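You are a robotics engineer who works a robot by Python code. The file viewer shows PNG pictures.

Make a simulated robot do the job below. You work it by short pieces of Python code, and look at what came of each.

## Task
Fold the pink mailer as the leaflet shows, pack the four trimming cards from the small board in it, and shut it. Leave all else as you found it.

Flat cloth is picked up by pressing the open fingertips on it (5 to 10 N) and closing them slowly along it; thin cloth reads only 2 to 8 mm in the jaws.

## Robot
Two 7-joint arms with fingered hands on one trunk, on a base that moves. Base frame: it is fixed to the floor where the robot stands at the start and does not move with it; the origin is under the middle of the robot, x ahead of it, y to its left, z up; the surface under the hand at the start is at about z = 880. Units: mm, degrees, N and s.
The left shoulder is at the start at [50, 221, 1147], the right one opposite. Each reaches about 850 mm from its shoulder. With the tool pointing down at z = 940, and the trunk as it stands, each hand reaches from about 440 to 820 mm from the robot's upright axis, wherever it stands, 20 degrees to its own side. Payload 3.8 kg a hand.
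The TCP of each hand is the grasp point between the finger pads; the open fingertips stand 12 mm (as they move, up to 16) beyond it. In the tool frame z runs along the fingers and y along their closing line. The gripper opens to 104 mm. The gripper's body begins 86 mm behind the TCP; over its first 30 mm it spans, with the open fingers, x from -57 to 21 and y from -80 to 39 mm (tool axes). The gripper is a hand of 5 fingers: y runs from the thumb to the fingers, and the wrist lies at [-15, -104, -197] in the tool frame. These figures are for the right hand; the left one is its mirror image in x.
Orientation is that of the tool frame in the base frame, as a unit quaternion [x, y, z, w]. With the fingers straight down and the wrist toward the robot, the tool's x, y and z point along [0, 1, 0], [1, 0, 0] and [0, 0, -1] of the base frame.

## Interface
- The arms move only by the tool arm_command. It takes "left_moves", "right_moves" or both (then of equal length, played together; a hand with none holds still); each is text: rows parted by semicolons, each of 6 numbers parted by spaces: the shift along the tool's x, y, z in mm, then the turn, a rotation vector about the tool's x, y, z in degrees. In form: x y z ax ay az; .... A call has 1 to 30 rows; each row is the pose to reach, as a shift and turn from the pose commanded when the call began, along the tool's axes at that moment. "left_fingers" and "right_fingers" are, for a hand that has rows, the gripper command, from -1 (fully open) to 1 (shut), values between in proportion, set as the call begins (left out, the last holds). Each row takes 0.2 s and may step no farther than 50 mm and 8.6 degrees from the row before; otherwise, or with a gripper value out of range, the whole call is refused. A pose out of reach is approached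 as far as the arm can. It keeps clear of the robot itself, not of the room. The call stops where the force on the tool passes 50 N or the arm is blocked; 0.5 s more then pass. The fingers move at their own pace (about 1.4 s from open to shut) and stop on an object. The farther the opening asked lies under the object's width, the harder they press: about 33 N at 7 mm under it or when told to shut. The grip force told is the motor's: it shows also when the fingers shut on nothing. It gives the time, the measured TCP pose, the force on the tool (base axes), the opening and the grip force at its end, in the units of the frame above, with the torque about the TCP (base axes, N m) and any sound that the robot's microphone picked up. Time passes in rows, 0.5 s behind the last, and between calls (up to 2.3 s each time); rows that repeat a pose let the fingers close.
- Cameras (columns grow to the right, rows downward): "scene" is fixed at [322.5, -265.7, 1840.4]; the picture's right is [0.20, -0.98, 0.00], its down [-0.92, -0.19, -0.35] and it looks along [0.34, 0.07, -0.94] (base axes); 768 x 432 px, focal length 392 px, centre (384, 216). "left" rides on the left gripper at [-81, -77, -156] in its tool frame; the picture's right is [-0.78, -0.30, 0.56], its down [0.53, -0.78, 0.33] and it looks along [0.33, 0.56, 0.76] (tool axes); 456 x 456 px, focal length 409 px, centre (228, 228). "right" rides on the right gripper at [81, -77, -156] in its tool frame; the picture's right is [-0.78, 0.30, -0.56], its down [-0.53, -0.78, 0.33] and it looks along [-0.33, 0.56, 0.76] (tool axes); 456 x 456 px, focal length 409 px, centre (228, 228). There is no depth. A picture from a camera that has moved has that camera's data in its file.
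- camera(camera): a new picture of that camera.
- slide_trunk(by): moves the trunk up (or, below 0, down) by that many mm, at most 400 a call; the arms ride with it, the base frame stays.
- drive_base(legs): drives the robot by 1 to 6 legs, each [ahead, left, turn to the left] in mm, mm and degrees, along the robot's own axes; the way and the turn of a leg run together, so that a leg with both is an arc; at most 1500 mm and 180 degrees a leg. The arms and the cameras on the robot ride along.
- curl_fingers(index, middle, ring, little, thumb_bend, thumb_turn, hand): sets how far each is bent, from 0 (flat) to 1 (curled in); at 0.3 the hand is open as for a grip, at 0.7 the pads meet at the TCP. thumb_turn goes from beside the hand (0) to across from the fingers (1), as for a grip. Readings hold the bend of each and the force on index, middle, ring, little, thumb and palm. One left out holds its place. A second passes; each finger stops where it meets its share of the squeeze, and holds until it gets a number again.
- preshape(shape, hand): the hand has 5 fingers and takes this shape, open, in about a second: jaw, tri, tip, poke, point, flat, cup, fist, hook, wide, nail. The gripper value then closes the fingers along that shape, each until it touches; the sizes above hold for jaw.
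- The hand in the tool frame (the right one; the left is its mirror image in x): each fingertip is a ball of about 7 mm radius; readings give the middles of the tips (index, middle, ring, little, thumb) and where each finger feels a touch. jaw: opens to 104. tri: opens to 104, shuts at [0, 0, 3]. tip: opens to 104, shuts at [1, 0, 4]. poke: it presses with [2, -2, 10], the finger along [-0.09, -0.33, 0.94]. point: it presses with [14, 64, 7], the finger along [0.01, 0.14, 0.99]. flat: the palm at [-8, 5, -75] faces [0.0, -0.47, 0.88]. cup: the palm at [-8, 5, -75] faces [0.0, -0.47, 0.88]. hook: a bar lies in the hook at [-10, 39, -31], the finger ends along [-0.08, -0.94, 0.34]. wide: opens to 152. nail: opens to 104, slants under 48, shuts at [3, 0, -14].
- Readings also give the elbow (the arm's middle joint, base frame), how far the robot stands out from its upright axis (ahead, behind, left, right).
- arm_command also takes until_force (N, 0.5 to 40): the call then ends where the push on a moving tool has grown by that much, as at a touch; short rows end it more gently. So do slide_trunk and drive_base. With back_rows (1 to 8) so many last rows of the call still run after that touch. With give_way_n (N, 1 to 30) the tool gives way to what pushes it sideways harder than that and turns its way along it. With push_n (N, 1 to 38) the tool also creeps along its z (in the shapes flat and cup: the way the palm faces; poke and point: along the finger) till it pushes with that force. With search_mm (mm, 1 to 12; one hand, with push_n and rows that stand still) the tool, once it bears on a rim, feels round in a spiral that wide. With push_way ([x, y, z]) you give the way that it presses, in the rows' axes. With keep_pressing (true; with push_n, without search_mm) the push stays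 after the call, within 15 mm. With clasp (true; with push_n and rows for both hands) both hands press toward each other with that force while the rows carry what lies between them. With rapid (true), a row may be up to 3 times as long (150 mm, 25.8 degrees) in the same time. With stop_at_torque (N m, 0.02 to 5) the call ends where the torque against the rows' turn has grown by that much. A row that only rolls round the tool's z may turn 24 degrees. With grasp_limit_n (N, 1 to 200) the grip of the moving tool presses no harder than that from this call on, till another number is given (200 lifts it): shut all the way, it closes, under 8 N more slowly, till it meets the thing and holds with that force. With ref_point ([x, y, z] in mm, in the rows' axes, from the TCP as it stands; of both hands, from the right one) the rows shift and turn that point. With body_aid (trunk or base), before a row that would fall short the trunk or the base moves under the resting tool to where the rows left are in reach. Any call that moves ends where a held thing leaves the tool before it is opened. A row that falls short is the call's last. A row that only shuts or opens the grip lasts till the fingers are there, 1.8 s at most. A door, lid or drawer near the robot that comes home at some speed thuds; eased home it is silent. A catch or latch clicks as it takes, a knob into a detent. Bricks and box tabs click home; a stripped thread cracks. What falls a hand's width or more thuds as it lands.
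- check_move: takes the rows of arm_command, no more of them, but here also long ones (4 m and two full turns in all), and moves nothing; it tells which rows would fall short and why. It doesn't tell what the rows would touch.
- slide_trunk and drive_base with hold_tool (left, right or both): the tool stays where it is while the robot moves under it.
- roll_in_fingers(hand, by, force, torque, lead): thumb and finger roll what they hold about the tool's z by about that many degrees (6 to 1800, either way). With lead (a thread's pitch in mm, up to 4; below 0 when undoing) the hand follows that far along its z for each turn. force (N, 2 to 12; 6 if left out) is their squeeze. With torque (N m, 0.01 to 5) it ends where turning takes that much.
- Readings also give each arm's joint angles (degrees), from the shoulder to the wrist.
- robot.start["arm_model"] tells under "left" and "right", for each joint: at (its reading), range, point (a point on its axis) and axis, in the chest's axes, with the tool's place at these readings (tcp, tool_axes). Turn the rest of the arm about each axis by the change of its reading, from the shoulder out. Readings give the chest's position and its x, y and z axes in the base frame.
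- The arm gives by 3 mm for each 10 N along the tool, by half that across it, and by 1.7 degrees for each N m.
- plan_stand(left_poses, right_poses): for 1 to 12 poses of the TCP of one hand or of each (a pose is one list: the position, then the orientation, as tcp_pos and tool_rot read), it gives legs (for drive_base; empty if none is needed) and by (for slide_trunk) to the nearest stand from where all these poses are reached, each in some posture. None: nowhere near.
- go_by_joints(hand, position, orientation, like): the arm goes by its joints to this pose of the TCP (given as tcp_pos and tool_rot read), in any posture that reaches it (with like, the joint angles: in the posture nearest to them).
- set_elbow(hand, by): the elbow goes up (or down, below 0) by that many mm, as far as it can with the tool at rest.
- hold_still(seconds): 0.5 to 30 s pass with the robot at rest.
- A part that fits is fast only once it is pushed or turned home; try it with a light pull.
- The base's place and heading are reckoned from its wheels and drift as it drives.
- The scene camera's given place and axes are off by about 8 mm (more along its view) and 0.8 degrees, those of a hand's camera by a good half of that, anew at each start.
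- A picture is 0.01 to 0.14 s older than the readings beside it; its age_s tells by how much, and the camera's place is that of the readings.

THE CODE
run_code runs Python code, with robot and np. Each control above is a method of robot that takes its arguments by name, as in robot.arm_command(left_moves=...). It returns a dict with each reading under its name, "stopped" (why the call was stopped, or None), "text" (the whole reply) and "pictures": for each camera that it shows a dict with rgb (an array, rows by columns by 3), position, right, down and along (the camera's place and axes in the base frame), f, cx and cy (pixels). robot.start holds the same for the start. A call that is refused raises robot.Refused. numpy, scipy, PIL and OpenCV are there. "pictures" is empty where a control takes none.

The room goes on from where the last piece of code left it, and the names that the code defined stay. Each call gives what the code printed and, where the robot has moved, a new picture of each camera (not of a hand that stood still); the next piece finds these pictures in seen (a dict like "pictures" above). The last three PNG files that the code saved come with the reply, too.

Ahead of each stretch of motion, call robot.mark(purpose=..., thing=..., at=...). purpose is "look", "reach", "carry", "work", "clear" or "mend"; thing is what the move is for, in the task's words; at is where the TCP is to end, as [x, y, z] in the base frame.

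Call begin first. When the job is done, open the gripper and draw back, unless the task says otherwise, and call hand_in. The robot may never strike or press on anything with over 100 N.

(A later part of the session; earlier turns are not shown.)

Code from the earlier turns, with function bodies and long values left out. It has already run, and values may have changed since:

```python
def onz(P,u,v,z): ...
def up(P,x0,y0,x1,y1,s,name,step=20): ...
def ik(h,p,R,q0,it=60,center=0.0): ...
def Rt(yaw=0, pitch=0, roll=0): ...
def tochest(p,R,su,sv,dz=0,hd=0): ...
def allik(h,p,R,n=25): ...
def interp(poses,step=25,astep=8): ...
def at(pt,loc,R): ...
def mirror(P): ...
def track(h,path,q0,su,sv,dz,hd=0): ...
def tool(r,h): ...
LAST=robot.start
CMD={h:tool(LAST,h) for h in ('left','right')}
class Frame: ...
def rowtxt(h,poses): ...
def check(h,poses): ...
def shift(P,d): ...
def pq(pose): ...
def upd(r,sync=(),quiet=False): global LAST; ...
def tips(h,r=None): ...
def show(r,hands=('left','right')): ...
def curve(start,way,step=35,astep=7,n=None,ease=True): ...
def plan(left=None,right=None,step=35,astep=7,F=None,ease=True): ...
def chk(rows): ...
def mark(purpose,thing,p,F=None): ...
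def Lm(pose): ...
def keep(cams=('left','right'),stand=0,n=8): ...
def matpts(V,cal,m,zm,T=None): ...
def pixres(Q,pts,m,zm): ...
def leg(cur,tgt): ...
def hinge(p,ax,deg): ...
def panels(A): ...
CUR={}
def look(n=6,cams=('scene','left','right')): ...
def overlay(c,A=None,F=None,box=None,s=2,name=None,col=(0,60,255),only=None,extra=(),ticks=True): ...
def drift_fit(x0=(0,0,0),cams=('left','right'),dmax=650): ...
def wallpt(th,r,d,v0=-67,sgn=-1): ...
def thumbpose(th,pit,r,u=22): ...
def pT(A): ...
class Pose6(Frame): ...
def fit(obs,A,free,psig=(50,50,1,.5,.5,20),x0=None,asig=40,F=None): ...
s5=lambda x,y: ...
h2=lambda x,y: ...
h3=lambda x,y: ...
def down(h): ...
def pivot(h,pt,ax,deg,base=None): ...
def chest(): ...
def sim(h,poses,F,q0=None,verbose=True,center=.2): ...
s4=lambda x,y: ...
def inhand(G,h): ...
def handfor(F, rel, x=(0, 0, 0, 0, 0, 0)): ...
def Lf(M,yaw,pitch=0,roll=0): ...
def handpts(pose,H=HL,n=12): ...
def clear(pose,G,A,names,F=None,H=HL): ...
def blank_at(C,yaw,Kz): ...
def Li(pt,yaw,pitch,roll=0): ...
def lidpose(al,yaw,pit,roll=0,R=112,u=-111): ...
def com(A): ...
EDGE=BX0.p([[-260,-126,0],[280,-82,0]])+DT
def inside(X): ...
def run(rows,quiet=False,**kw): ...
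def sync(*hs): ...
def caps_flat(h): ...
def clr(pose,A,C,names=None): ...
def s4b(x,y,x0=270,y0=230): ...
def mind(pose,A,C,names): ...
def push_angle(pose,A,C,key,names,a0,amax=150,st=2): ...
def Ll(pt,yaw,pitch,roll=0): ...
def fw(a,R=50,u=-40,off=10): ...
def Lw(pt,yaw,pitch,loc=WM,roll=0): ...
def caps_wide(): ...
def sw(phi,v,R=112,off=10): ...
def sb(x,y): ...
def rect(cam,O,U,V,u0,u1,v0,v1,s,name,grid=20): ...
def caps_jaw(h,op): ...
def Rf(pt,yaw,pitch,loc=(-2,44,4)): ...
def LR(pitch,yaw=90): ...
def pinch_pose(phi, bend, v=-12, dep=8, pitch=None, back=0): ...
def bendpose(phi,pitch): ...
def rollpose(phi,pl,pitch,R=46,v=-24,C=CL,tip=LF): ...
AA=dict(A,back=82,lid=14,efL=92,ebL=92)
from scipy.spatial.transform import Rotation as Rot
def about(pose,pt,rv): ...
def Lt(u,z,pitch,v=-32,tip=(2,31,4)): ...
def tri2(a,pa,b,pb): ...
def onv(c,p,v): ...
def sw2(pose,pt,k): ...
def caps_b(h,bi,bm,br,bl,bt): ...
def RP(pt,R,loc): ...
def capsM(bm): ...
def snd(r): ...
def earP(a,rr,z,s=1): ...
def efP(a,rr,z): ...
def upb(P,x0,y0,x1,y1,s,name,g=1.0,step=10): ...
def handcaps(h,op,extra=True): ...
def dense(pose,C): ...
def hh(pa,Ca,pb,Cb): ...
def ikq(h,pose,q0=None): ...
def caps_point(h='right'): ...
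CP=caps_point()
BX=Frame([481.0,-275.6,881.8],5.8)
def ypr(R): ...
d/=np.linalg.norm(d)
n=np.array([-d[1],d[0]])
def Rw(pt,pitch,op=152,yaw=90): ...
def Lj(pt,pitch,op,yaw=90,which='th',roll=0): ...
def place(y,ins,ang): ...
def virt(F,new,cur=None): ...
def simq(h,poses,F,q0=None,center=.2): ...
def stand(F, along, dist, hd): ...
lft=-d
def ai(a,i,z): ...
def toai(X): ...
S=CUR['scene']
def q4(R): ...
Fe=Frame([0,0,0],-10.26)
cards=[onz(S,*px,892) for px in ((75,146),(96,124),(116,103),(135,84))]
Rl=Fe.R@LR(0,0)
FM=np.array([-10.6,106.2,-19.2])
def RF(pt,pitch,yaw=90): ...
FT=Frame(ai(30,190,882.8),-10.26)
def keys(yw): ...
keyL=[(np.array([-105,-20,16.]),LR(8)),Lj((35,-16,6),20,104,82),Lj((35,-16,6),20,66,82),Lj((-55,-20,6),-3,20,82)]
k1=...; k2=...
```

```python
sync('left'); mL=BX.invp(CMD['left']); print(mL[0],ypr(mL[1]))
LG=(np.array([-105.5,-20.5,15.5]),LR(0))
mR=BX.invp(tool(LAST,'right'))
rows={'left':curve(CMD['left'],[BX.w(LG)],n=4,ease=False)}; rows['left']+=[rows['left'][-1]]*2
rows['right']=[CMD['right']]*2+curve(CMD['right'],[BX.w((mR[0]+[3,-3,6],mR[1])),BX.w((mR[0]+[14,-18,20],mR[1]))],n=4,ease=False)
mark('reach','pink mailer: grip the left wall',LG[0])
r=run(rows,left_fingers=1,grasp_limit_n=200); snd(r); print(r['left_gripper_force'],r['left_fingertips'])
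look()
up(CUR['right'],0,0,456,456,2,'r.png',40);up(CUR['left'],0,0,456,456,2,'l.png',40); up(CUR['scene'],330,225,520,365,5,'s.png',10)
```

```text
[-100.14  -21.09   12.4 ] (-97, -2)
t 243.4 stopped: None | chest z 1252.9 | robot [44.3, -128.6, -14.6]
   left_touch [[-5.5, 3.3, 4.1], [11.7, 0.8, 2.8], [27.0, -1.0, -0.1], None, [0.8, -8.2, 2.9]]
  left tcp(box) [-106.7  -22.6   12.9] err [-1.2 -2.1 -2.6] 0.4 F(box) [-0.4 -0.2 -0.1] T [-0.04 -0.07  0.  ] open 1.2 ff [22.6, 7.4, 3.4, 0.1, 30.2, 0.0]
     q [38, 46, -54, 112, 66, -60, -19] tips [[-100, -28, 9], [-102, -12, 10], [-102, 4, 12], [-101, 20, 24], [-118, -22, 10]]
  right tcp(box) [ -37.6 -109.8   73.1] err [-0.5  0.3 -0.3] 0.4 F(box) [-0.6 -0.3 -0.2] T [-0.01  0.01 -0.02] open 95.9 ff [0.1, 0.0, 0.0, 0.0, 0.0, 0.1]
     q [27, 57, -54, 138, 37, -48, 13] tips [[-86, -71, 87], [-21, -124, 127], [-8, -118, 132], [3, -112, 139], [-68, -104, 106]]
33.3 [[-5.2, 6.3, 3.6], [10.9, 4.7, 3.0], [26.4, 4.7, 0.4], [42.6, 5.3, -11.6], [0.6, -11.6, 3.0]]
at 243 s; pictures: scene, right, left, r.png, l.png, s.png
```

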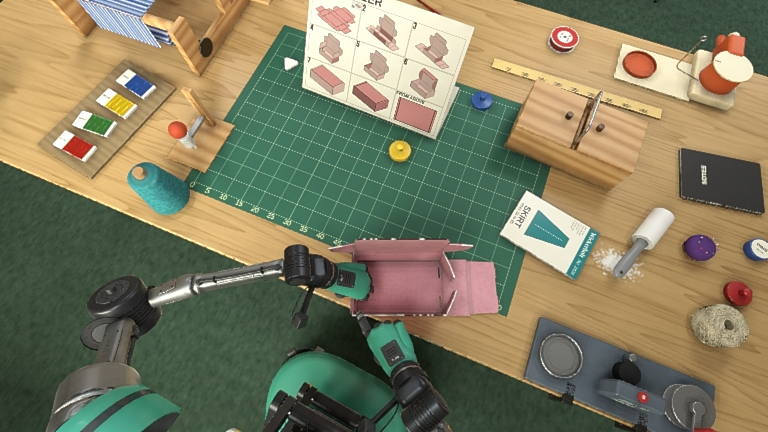

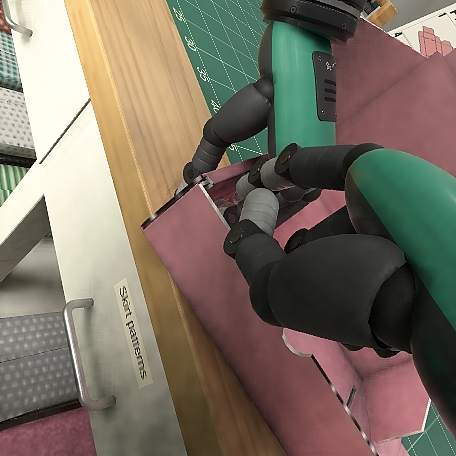

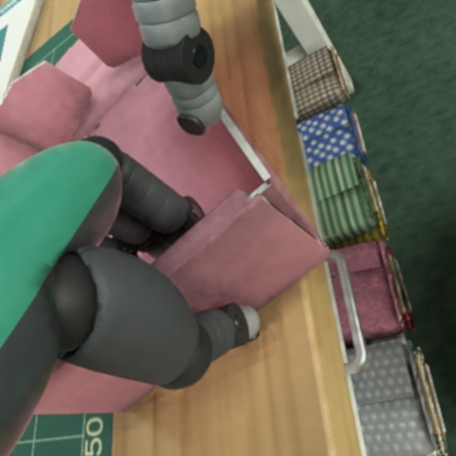

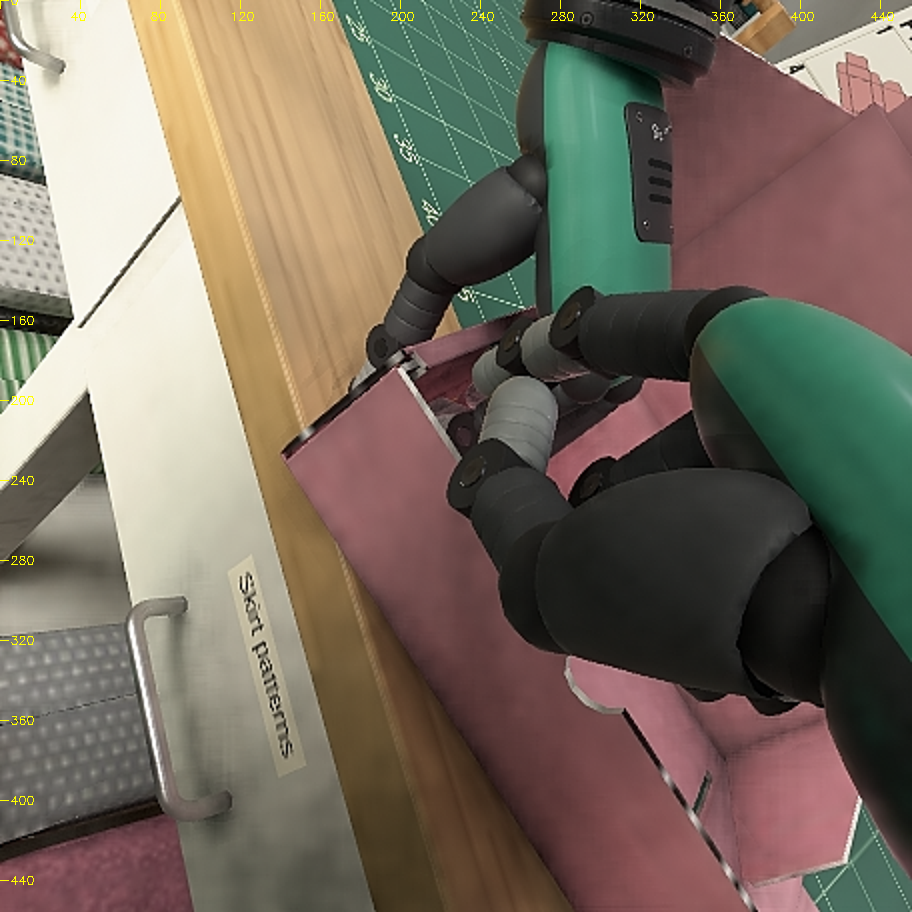

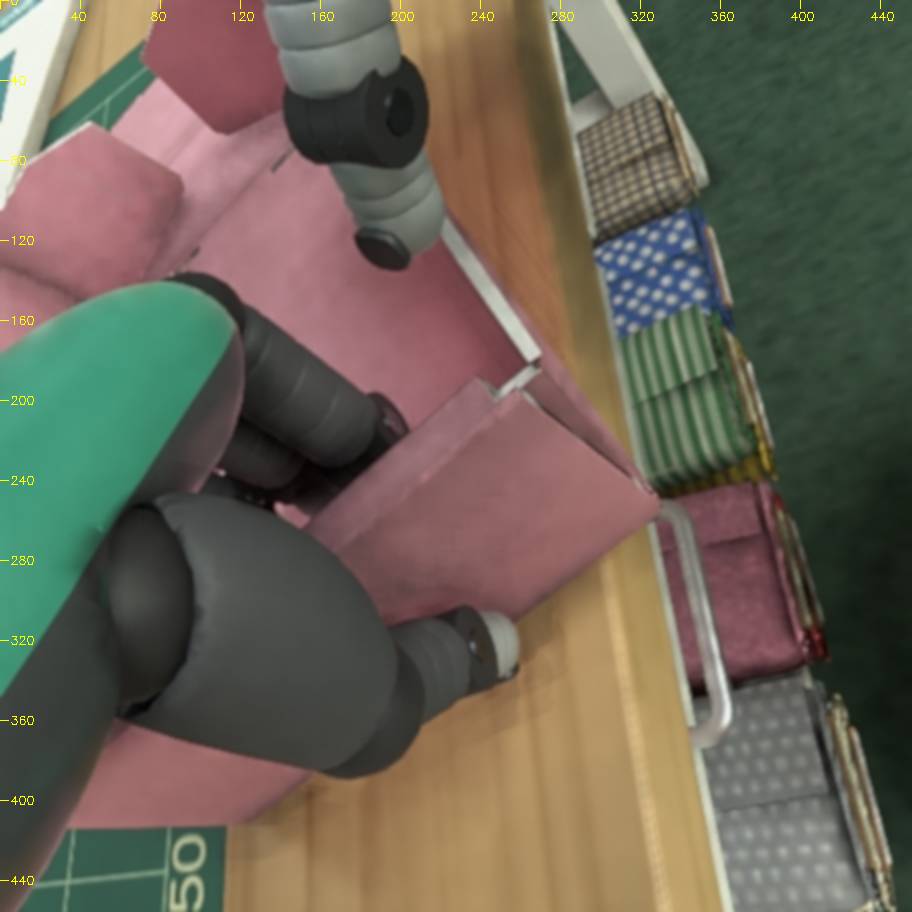

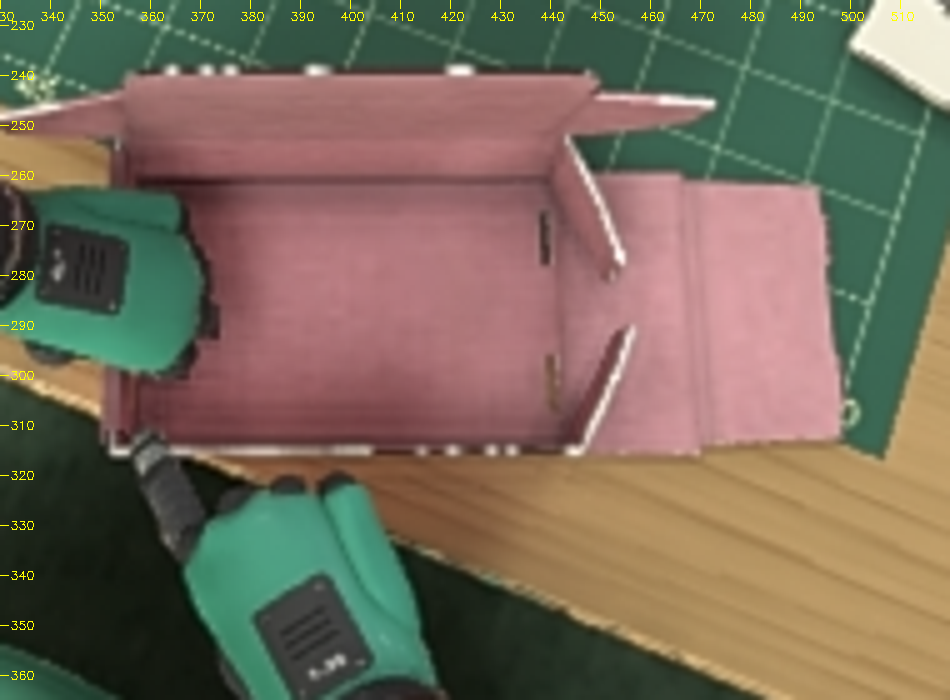

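```python
obs=[('scene',(493.5,262),'innR',(240,62)),('scene',(498,313),'innR',(240,-62)),('scene',(352,315),'front',(-105.5,-130)),('scene',(446,315.3),'front',(105.5,-130)),('scene',(443.5,252.5),'back',(105.5,128)),('scene',(454.3,277.3),'ebR',(168,112)),('scene',(456.5,290.5),'efR',(168,-112)),('scene',(438.7,267),'floor',(102,49)),('scene',(440.7,306.7),'floor',(102,-49)),('scene',(472.5,245.7),'wingR',(151.5,236)),('scene',(422,239),'tuck',(-70,318),(70,318)),('scene',(400,261),'floor',(-70,67),(70,67))]
G2,B2=fit(obs,AA,['front','back','lid','ebR','efR'],psig=(50,50,.3,.2,.2,20)); print(G2.O,G2.ang)
AA.update(front=84,back=84,lid=12,topL=88,innL=92)
BX=Frame([G2.O[0]+2.3,G2.O[1]-1.8,881.8],G2.ang)
gL=BX.invp(CMD['left']); print('grip in box',gL[0],ypr(gL[1]))
# carry target (before the drive of +130 along the edge)
FC=Frame(ai(30-130,168,882.8),-10.26)
def tilt(pose,a,dz=0): 
    p=about(pose,np.array([-109,0,0.]),[0,-a,0]); return (p[0]+[0,0,dz],p[1])
W=[BX.w(tilt(gL,1.5,9)),FC.w(tilt(gL,7,9))]
mid=(0.5*(W[0][0]+W[1][0])+np.r_[n*18,3],Rot.from_matrix([W[0][1],W[1][1]]).mean().as_matrix())
W=[(W[0][0]+np.r_[n*8,0],W[0][1]),mid,W[1]]
RW=[FC.w(RF((300,-45,60),14,80))]
c=CMD['right']; RW=[(c[0]+np.r_[d*25,15],c[1])]+RW
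nrow=14
rows={'left':curve(CMD['left'],W,n=nrow),'right':curve(CMD['right'],RW,n=nrow)}
for pl,pr in zip(rows['left'],rows['right']):
    Rb=pl[1]@gL[1].T; Ob=pl[0]-Rb@gL[0]; q=(Rb.T@(pr[0]-Ob),Rb.T@pr[1])
    print(toai(Ob),toai(pr[0]),mind(q,AA,{k:CP[k] for k in 'imrlte'},['front','efR','ebR','sideR','innR','topL'])[0],end=' | ')
chk(rows)
```

```text
pose [-7.2  9.7 -0.1  0.  -0.1  6.6] {'front': '84.0±0.9', 'back': '85.5±1.0', 'lid': '11.9±1.2', 'ebR': '66.1±1.0', 'efR': '63.0±1.0'} res [-0.4  0.2  0.9 -0.2 -0.8  0.6  1.3 -0.3 -1.3 -1.3  0.2  0.4  0.3 -0.6 -0.7  0.4 -0.8  1.7  1.1  1.9  0.8  2.3]
[ 489.96 -267.41  881.75] 12.393440697532123
grip in box [-103.34  -20.62   15.5 ] (-97, 0)
[-269.   98.] [-281.  -34.] 19.0 | [-264.  113.] [-301.  -33.] 33.0 | [-252.  122.] [-322.  -28.] 45.0 | [-239.  130.] [-343.  -21.] 55.0 | [-226.  135.] [-364.  -13.] 62.0 | [-212.  140.] [-384.   -4.] 65.0 | [-198.  145.] [-402.    7.] 66.0 | [-183.  150.] [-420.   19.] 78.0 | [-169.  155.] [-436.   32.] 72.0 | [-154.  159.] [-451.   46.] 69.0 | [-139.  163.] [-465.   60.] 55.0 | [-123.  165.] [-478.   74.] 56.0 | [-107.  167.] [-489.   88.] 75.0 | [-99. 168.] [-495.   95.] 88.0 | 14 rows: every row is in reach
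at 243 s; pictures: scene
```

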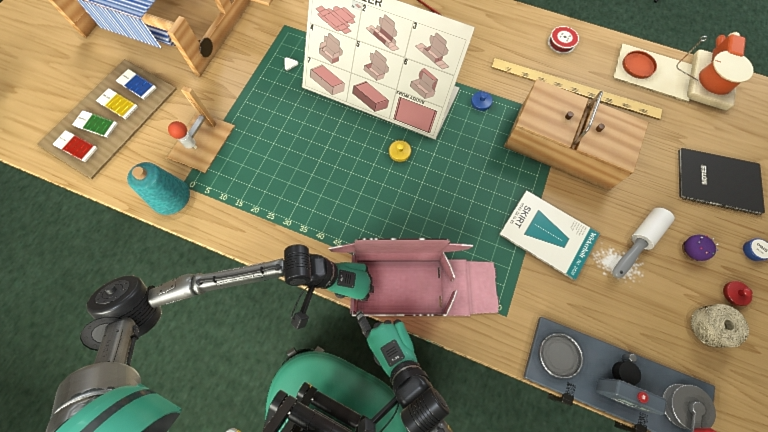

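```python
RW=[(c[0]+np.r_[d*25,15],c[1]),FC.w(RF((278,-45,78),12,80))]
rows={'left':curve(CMD['left'],W,n=nrow),'right':curve(CMD['right'],RW,n=nrow)}
mark('carry','pink mailer onto the mat',FC.inv(W[-1][0]),FC)
if chk(rows):
    r=run(rows); snd(r)
    look()
    up(CUR['right'],0,0,456,456,2,'r.png',40);up(CUR['left'],0,0,456,456,2,'l.png',40); up(CUR['scene'],260,160,520,365,4,'s.png',10)
```

```text
14 rows: every row is in reach
t 246.9 stopped: None | chest z 1253.0 | robot [44.3, -128.6, -14.6]
   left_touch [[-5.6, 3.0, 3.6], [9.3, 2.2, 2.5], [25.6, -2.0, -1.4], None, [-0.3, -6.6, 3.1]]
  left tcp(box) [-233.8  156.2   23.7] err [-1.6  0.1 -2.4] 0.4 F(box) [-0.2 -0.4  0.1] T [ 0.01  0.11 -0.01] open 1.3 ff [20.1, 7.3, 3.0, 0.0, 30.3, 0.0]
     q [47, 46, -42, 69, 102, -83, -85] tips [[-230, 149, 20], [-224, 163, 21], [-218, 178, 24], [-210, 191, 36], [-244, 161, 20]]
  right tcp(box) [192.1 -76.6  38.9] err [1.7 0.3 0.8] 0.0 F(box) [ 0.8  0.1 -0.5] T [0.01 0.05 0.04] open 95.9 ff [0.1, 0.1, 0.1, 0.0, 0.1, 0.0]
     q [45, 53, -47, 80, 111, -71, -77] tips [[133, -56, 51], [214, -78, 93], [224, -68, 97], [232, -58, 102], [162, -78, 73]]
at 247 s; pictures: scene, right, left, r.png, l.png, s.png
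```

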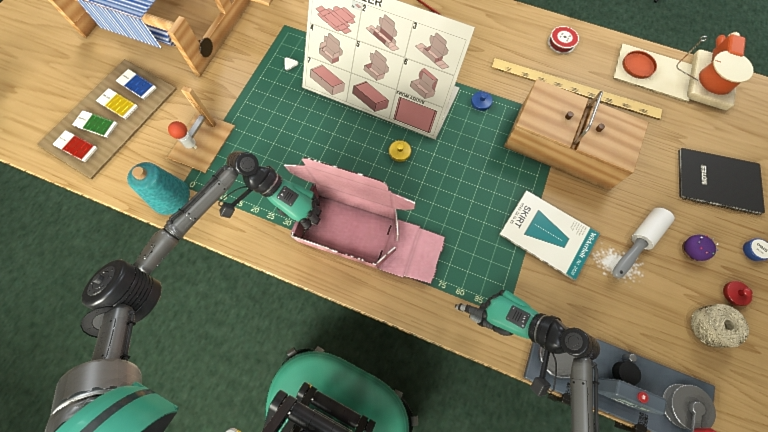

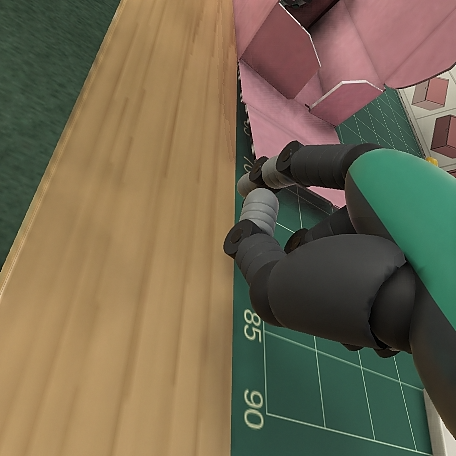

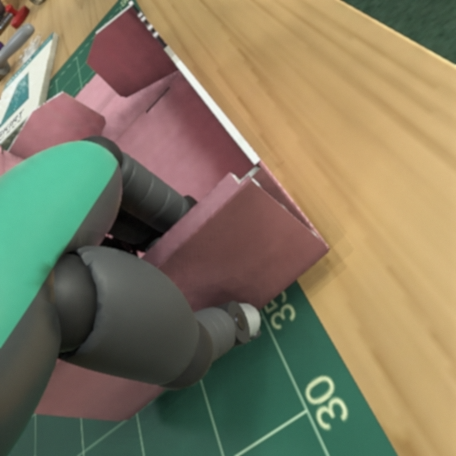

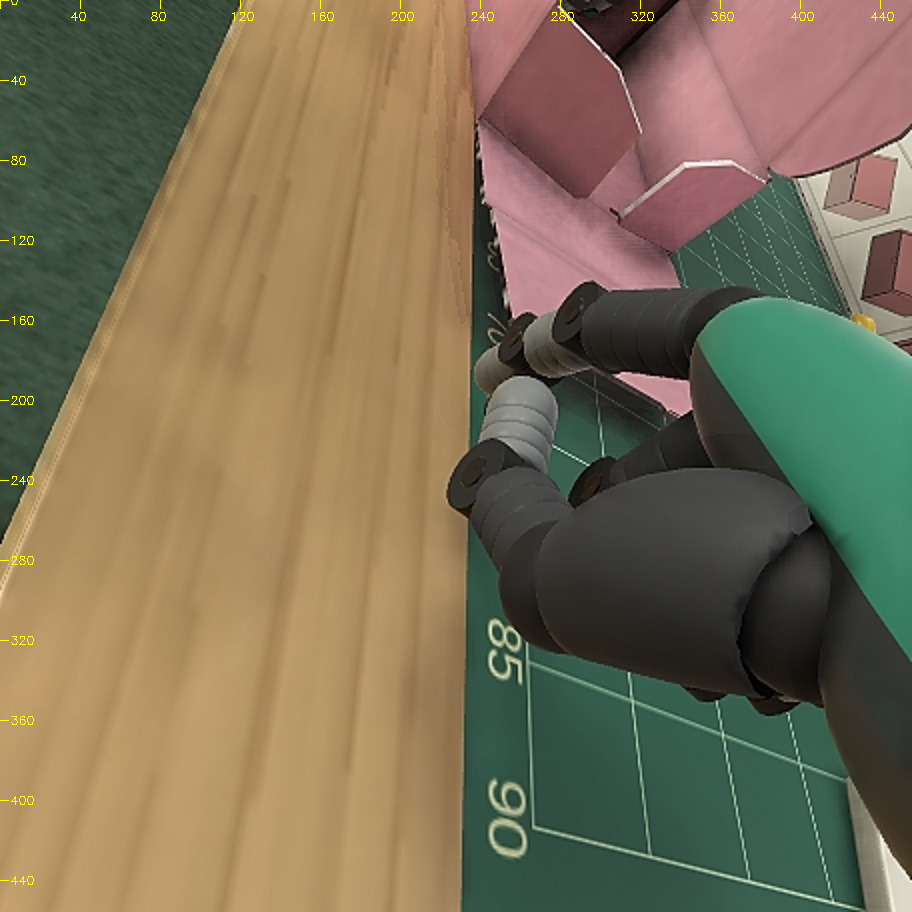

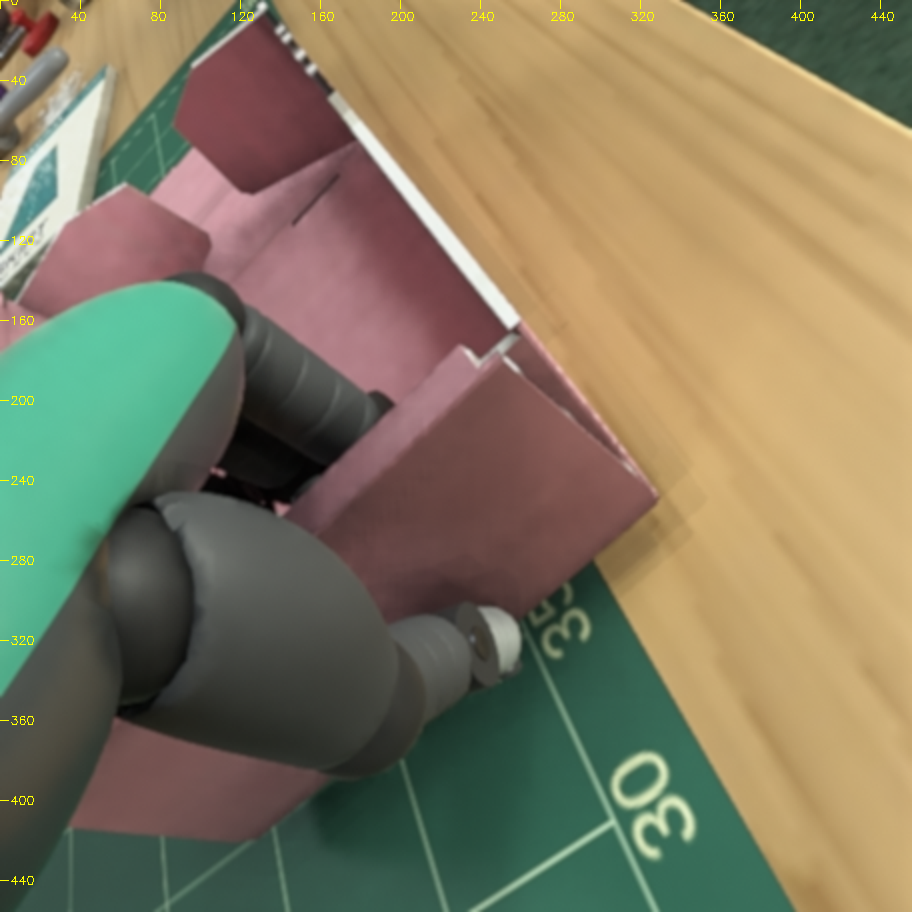

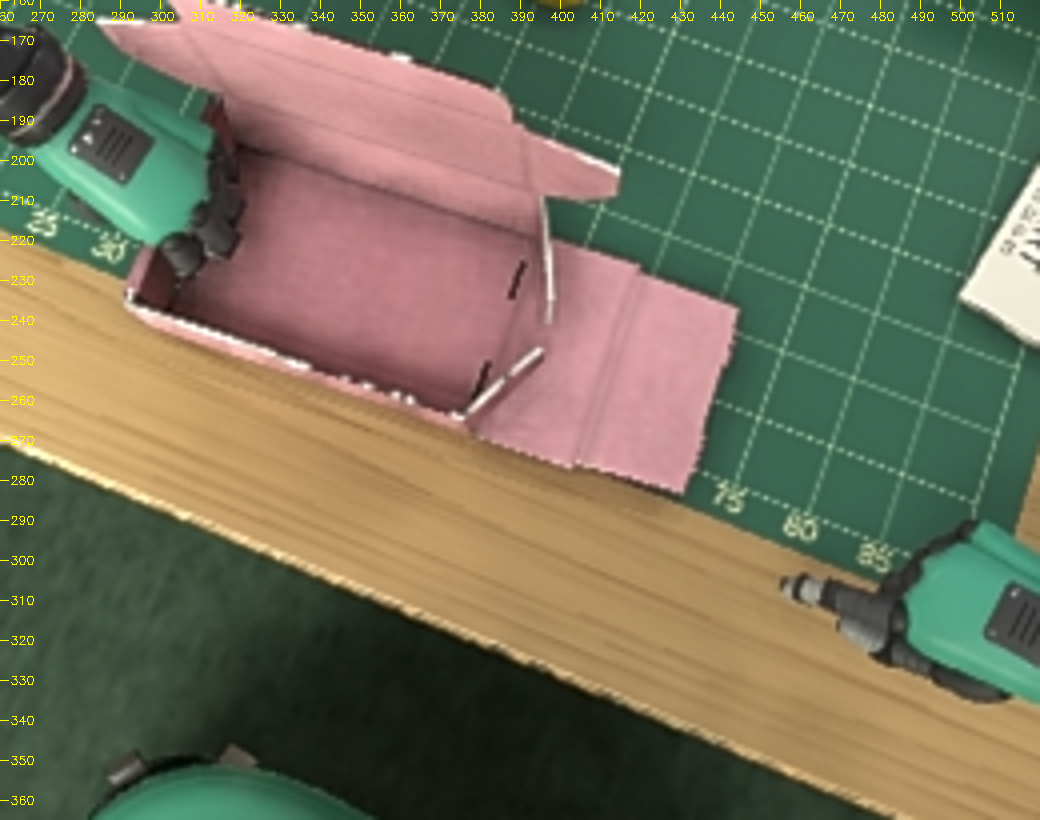

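```python
BX=Frame(FC.O,FC.ang)
up(CUR['right'],220,0,420,220,4,'r.png',20); up(CUR['left'],40,0,340,260,3,'l.png',20)
obs=[('left',(257,165),'front',(-105.5,-130,1.2)),('left',(329,247),'sideL',(-108,-68.5,-1.2)),('left',(250,176),'sideL',(-172,-68.5,-1.2)),('left',(120,421),'sideL',(-108,68.5,-1.2)),('left',(165,49),'front',(-10,-130,1.2)),('left',(131,4),'front',(105.5,-130)),('left',(147,112),'floor',(102,-22)),('left',(170,87),'floor',(102,-49)),('left',(97,33),'efR',(168,-112)),
('right',(240,60),'floor',(105.5,-67)),('right',(320,65),'efR',(168,-112)),('right',(310,109),'ebR',(168,112)),('right',(383,90),'back',(105.5,128)),('right',(242,101),'sideR',(172,-68.5)),('right',(254,157),'innR',(178,-64.5),(240,-62)),('right',(340,205),'innR',(240,-62),(240,62)),
('scene',(444.3,237.3),'innR',(240,62)),('scene',(430.3,283.3),'innR',(240,-62))]
G,B=fit(obs,AA,['front','back','sideR'],psig=(50,50,20,10,10,20)); print(G.O,G.ang,[BX.inv(G.p(np.array(p,float))).round(1) for p in ((-108,-67,0),(-108,67,0),(108,0,0),(240,-62,0),(240,62,0))])
print(BX.inv(tips('left')).round())
```

```text
pose [-3.7  5.8 14.4  0.7 -0.8  3.3] {'front': '83.8±0.5', 'back': '108.0±1.2', 'sideR': '1.7±0.5'} res [ -1.5  -1.5   0.5   1.9  -1.2  -0.2   0.8  -0.4   9.8  10.    0.7  -3.6   0.7  -0.2   0.6   0.5  -8.3  22.   -1.8  -0.    0.5  -0.2   1.  -13.5
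 -13.3  -8.8  -0.8  -0.8  -0.1  -1.    3.7  -2.5   2.3  -0.1]
[ 602.74 -113.54  897.19] -6.986040358276864 [array([-107.7,  -67.3,   12. ]), array([-115.3,   66.5,   13.7]), array([104.1,  11.9,  16. ]), array([239.4, -42.5,  17.1]), array([232.4,  81.3,  18.6])]
[[-100.  -27.   19.]
 [-101.  -11.   20.]
 [-100.    5.   23.]
 [ -98.   21.   35.]
 [-119.  -21.   19.]]
at 247 s; pictures: r.png, l.png
```

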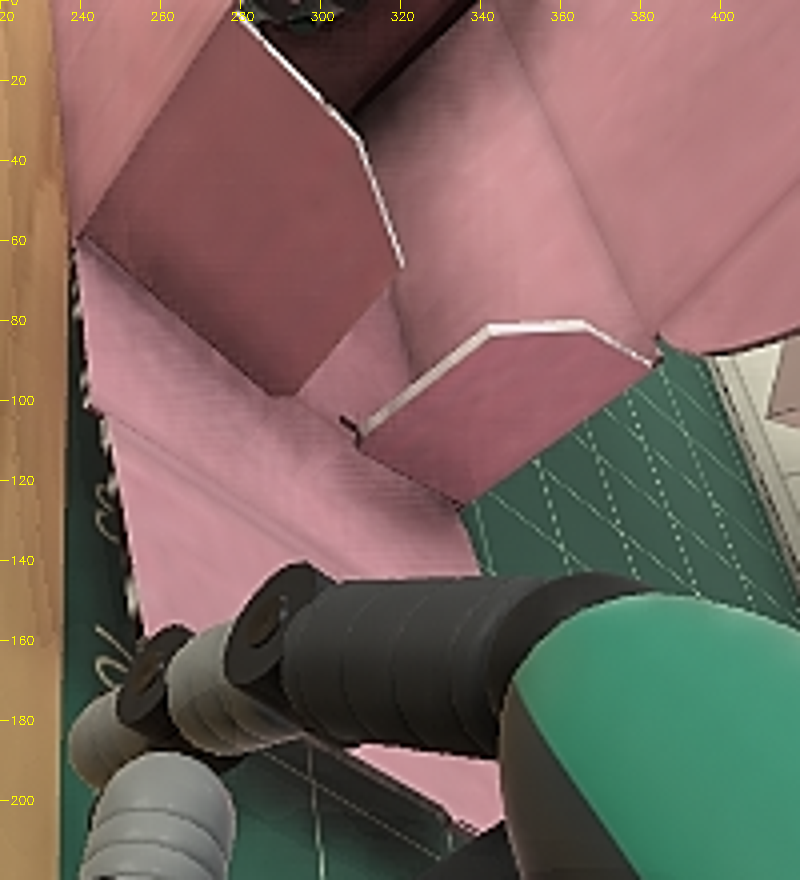

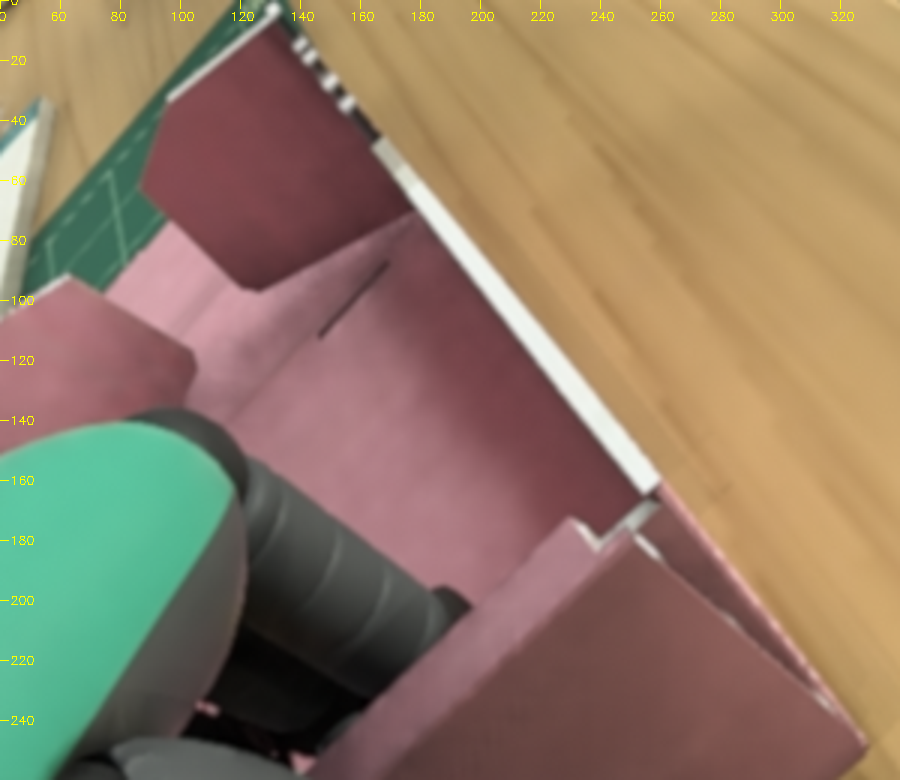

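```python
obs=[o for o in obs if o[1] not in ((310,109),(131,4),(383,90))]+[('right',(341.5,82),'ebR',(168,112)),('right',(383.5,91),'back',(105.5,128)),('right',(310,35),'efR',(143,-126.5))]
G,B=fit(obs,AA,['front','back','sideR','efR','ebR'],psig=(50,50,20,10,10,20)); print(G.O,G.ang,[BX.inv(G.p(np.array(p,float))).round(1) for p in ((-108,-67,0),(-108,67,0),(108,0,0),(240,-62,0),(240,62,0))])
BX=Frame([G.O[0],G.O[1],882.8],G.ang)
mark('reach','pink mailer: under the right side panel',(375,-35,10))
r=upd(robot.preshape(shape='flat',hand='right'),quiet=True); snd(r); print(r['right_fingertips'])
cL=BX.invp(CMD['left']); Lup=tilt(cL,4,6)
rows=plan(left=[Lup],right=[RF((272,-30,30),13,82),RF((262,-22,10),13,84)],step=22)
if chk(rows):
    r=run(rows); snd(r); print(r['right_fingertips'])
    look()
    up(CUR['right'],0,0,456,456,2,'r.png',40);up(CUR['left'],0,0,456,456,2,'l.png',40); up(CUR['scene'],260,140,520,345,4,'s.png',10)
```

```text
pose [-4.2  5.6 15.5  0.4 -1.2  3.4] {'front': '83.8±0.6', 'back': '87.2±1.0', 'sideR': '-0.0±0.6', 'efR': '39.4±1.8', 'ebR': '64.8±1.4'} res [-1.5 -1.6  0.9  1.4 -1.2 -0.1  1.5  0.2  8.4  8.9 -0.7 -1.2 -0.8 -0.8 -1.   2.5 -0.6 -1.7 -6.6  1.2 -0.1 -1.5 -0.4 -1.6  3.1 -2.7  2.  -0.4  0.3
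 -0.2  0.9 -3.  -4.4 -4. ]
[ 602.62 -113.05  898.28] -6.869042009710277 [array([-108. ,  -67.7,   12.6]), array([-115.9,   66.1,   13.6]), array([103.6,  11.9,  17.8]), array([239. , -42.2,  20.3]), array([231.7,  81.6,  21.2])]
[[11.8, 93.2, -19.5], [-10.5, 98.6, -12.3], [-32.5, 92.3, -18.2], [-53.8, 67.4, -28.9], [41.8, 56.5, -46.9]]
6 rows: every row is in reach
t 250.3 stopped: None | chest z 1252.9 | robot [44.3, -128.6, -14.6]
   left_touch [[-5.3, 3.1, 3.0], [9.9, 0.4, 2.2], [26.3, -2.0, -0.9], None, [-0.2, -8.1, 2.4]]
  left tcp(box) [-105.8  -20.1   29.2] err [-1.6  0.  -2.3] 0.6 F(box) [-0.5  0.1 -1.3] T [-0.02  0.09  0.04] open 1.3 ff [21.3, 6.8, 3.3, 0.0, 31.6, 0.0]
     q [46, 46, -40, 68, 104, -84, -88] tips [[-100, -28, 27], [-99, -10, 27], [-98, 6, 30], [-95, 21, 42], [-117, -18, 24]]
  right tcp(box) [359.1 -42.7 -32. ] err [-0.4  0.2  0.6] 0.1 F(box) [-0.5 -0.6  0.3] T [ 0.   -0.02 -0.02] open 0.0 ff [0.0, 0.0, 0.0, 0.0, 0.2, 0.0]
     q [55, 30, -50, 42, 107, -80, -98] tips [[272, -45, 8], [264, -22, 8], [274, -1, 13], [301, 19, 20], [312, -78, 27]]
[[11.8, 93.2, -19.5], [-10.3, 103.7, -17.3], [-32.5, 96.9, -23.8], [-54.8, 74.6, -36.3], [40.6, 55.6, -47.6]]
at 250 s; pictures: scene, right, left, r.png, l.png, s.png
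```

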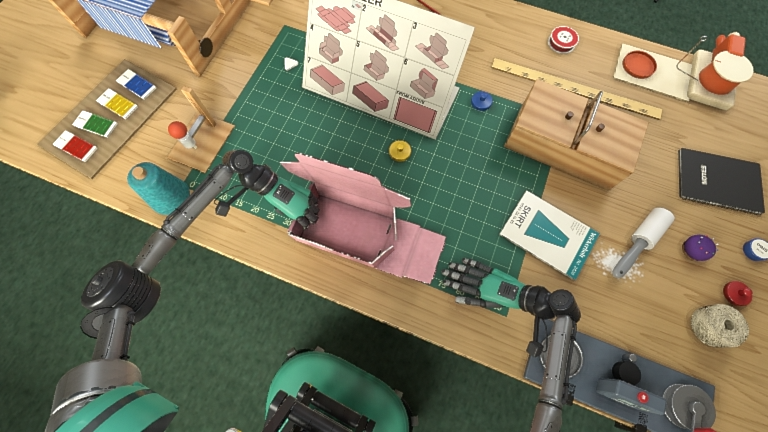

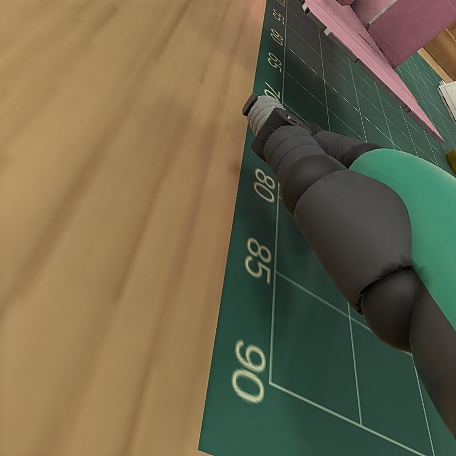

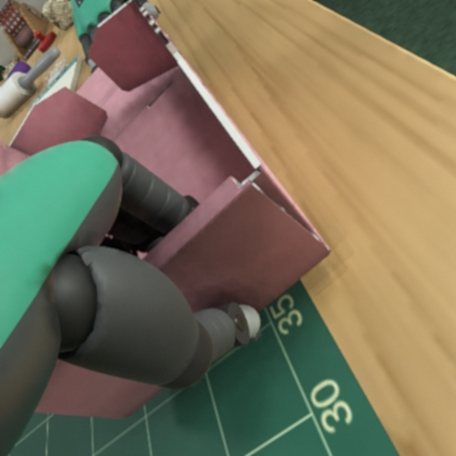

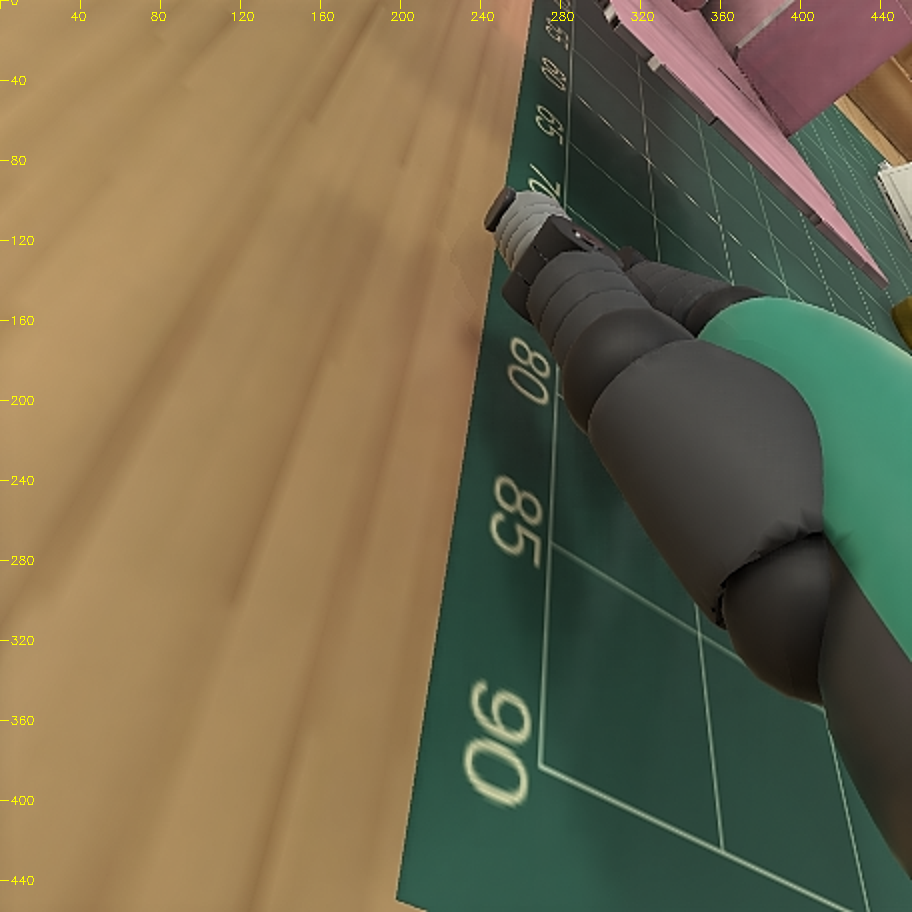

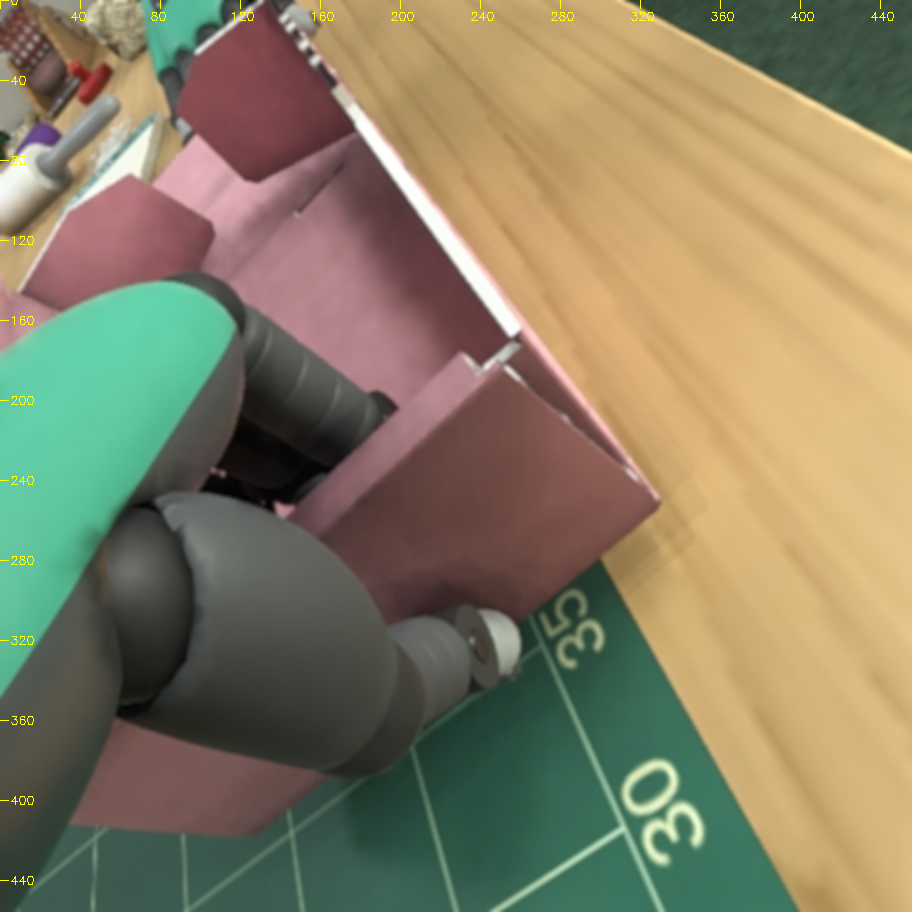

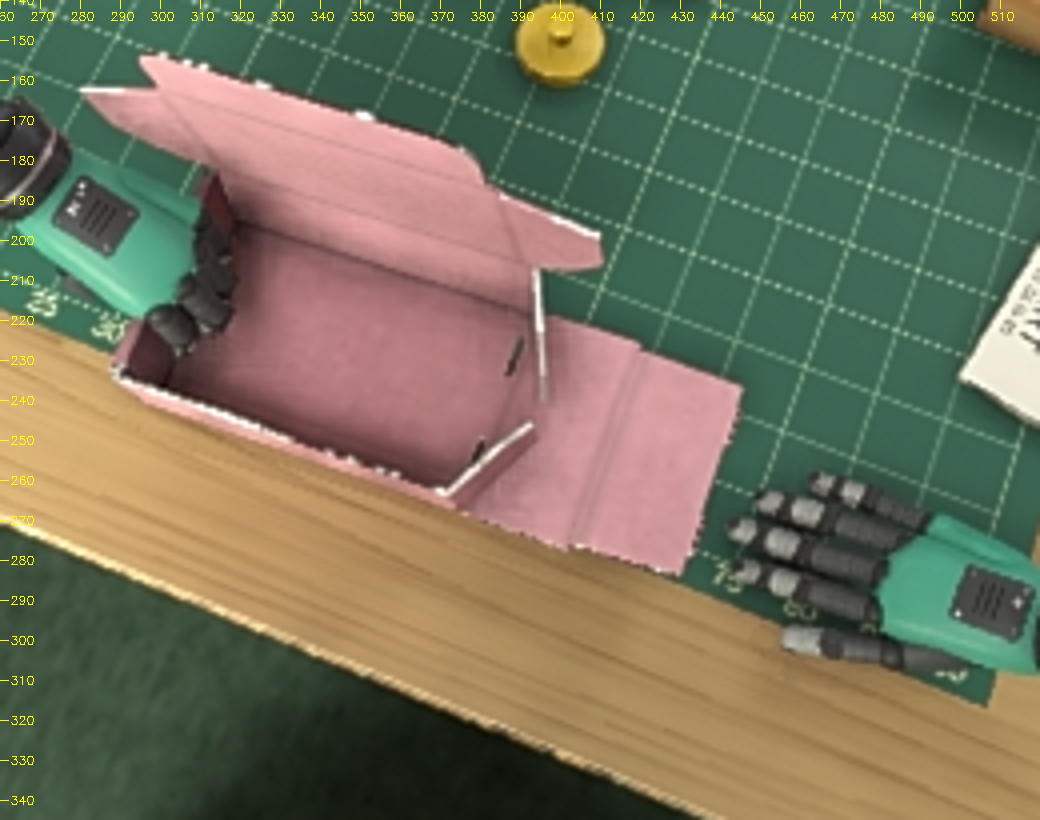

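```python
FM=np.array([-10.3,103.7,-17.3])
cL=BX.invp(CMD['left']); p=about(cL,np.array([-109,0,20.]),[0,3,0]); Ldn=(p[0]+[0,0,-17.5],p[1])
rR=curve(CMD['right'],[BX.w(RF((222,-12,8.5),13,88))],n=4); rR+=[rR[-1]]*4
rL=[CMD['left']]*2+curve(CMD['left'],[BX.w(Ldn)],n=6)
mark('carry','pink mailer: set it on the mat, panel on the right fingers',Ldn[0])
rows={'left':rL,'right':rR}
if chk(rows):
    r=run(rows); snd(r); print(r['right_fingertips'])
    look()
    up(CUR['right'],0,0,456,456,2,'r.png',40);up(CUR['left'],0,0,456,456,2,'l.png',40); up(CUR['scene'],260,140,520,345,4,'s.png',10)
```

```text
8 rows: every row is in reach
t 252.2 stopped: None | chest z 1253.7 | robot [44.3, -128.6, -14.6]
   left_touch [[-5.6, 1.9, 3.8], [10.9, -0.4, 1.7], [25.9, -2.7, -1.7], None, [0.7, -8.3, 3.2]]
  left tcp(box) [-104.2  -20.9   11.4] err [-0.5 -0.8 -2.3] 0.4 F(box) [-0.7  0.8  0. ] T [0.02 0.05 0.01] open 1.0 ff [20.7, 6.7, 3.6, 0.0, 31.1, 0.0]
     q [47, 45, -43, 67, 103, -82, -88] tips [[-99, -28, 9], [-98, -11, 9], [-97, 5, 14], [-93, 20, 24], [-117, -19, 6]]
  right tcp(box) [318.6 -25.7 -31.3] err [-0.1 -0.   0.4] 0.2 F(box) [0.5 0.1 0.6] T [-0.04 -0.    0.01] open 0.0 ff [0.1, 0.1, 0.1, 0.0, 0.0, 0.0]
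     q [60, 22, -52, 32, 104, -82, -101] tips [[232, -34, 10], [221, -13, 6], [231, 10, 14], [256, 31, 21], [274, -65, 28]]
[[10.6, 93.1, -20.6], [-10.1, 103.5, -14.8], [-32.5, 96.9, -23.8], [-54.8, 74.6, -36.3], [40.6, 55.6, -47.6]]
at 252 s; pictures: scene, right, left, r.png, l.png, s.png
```

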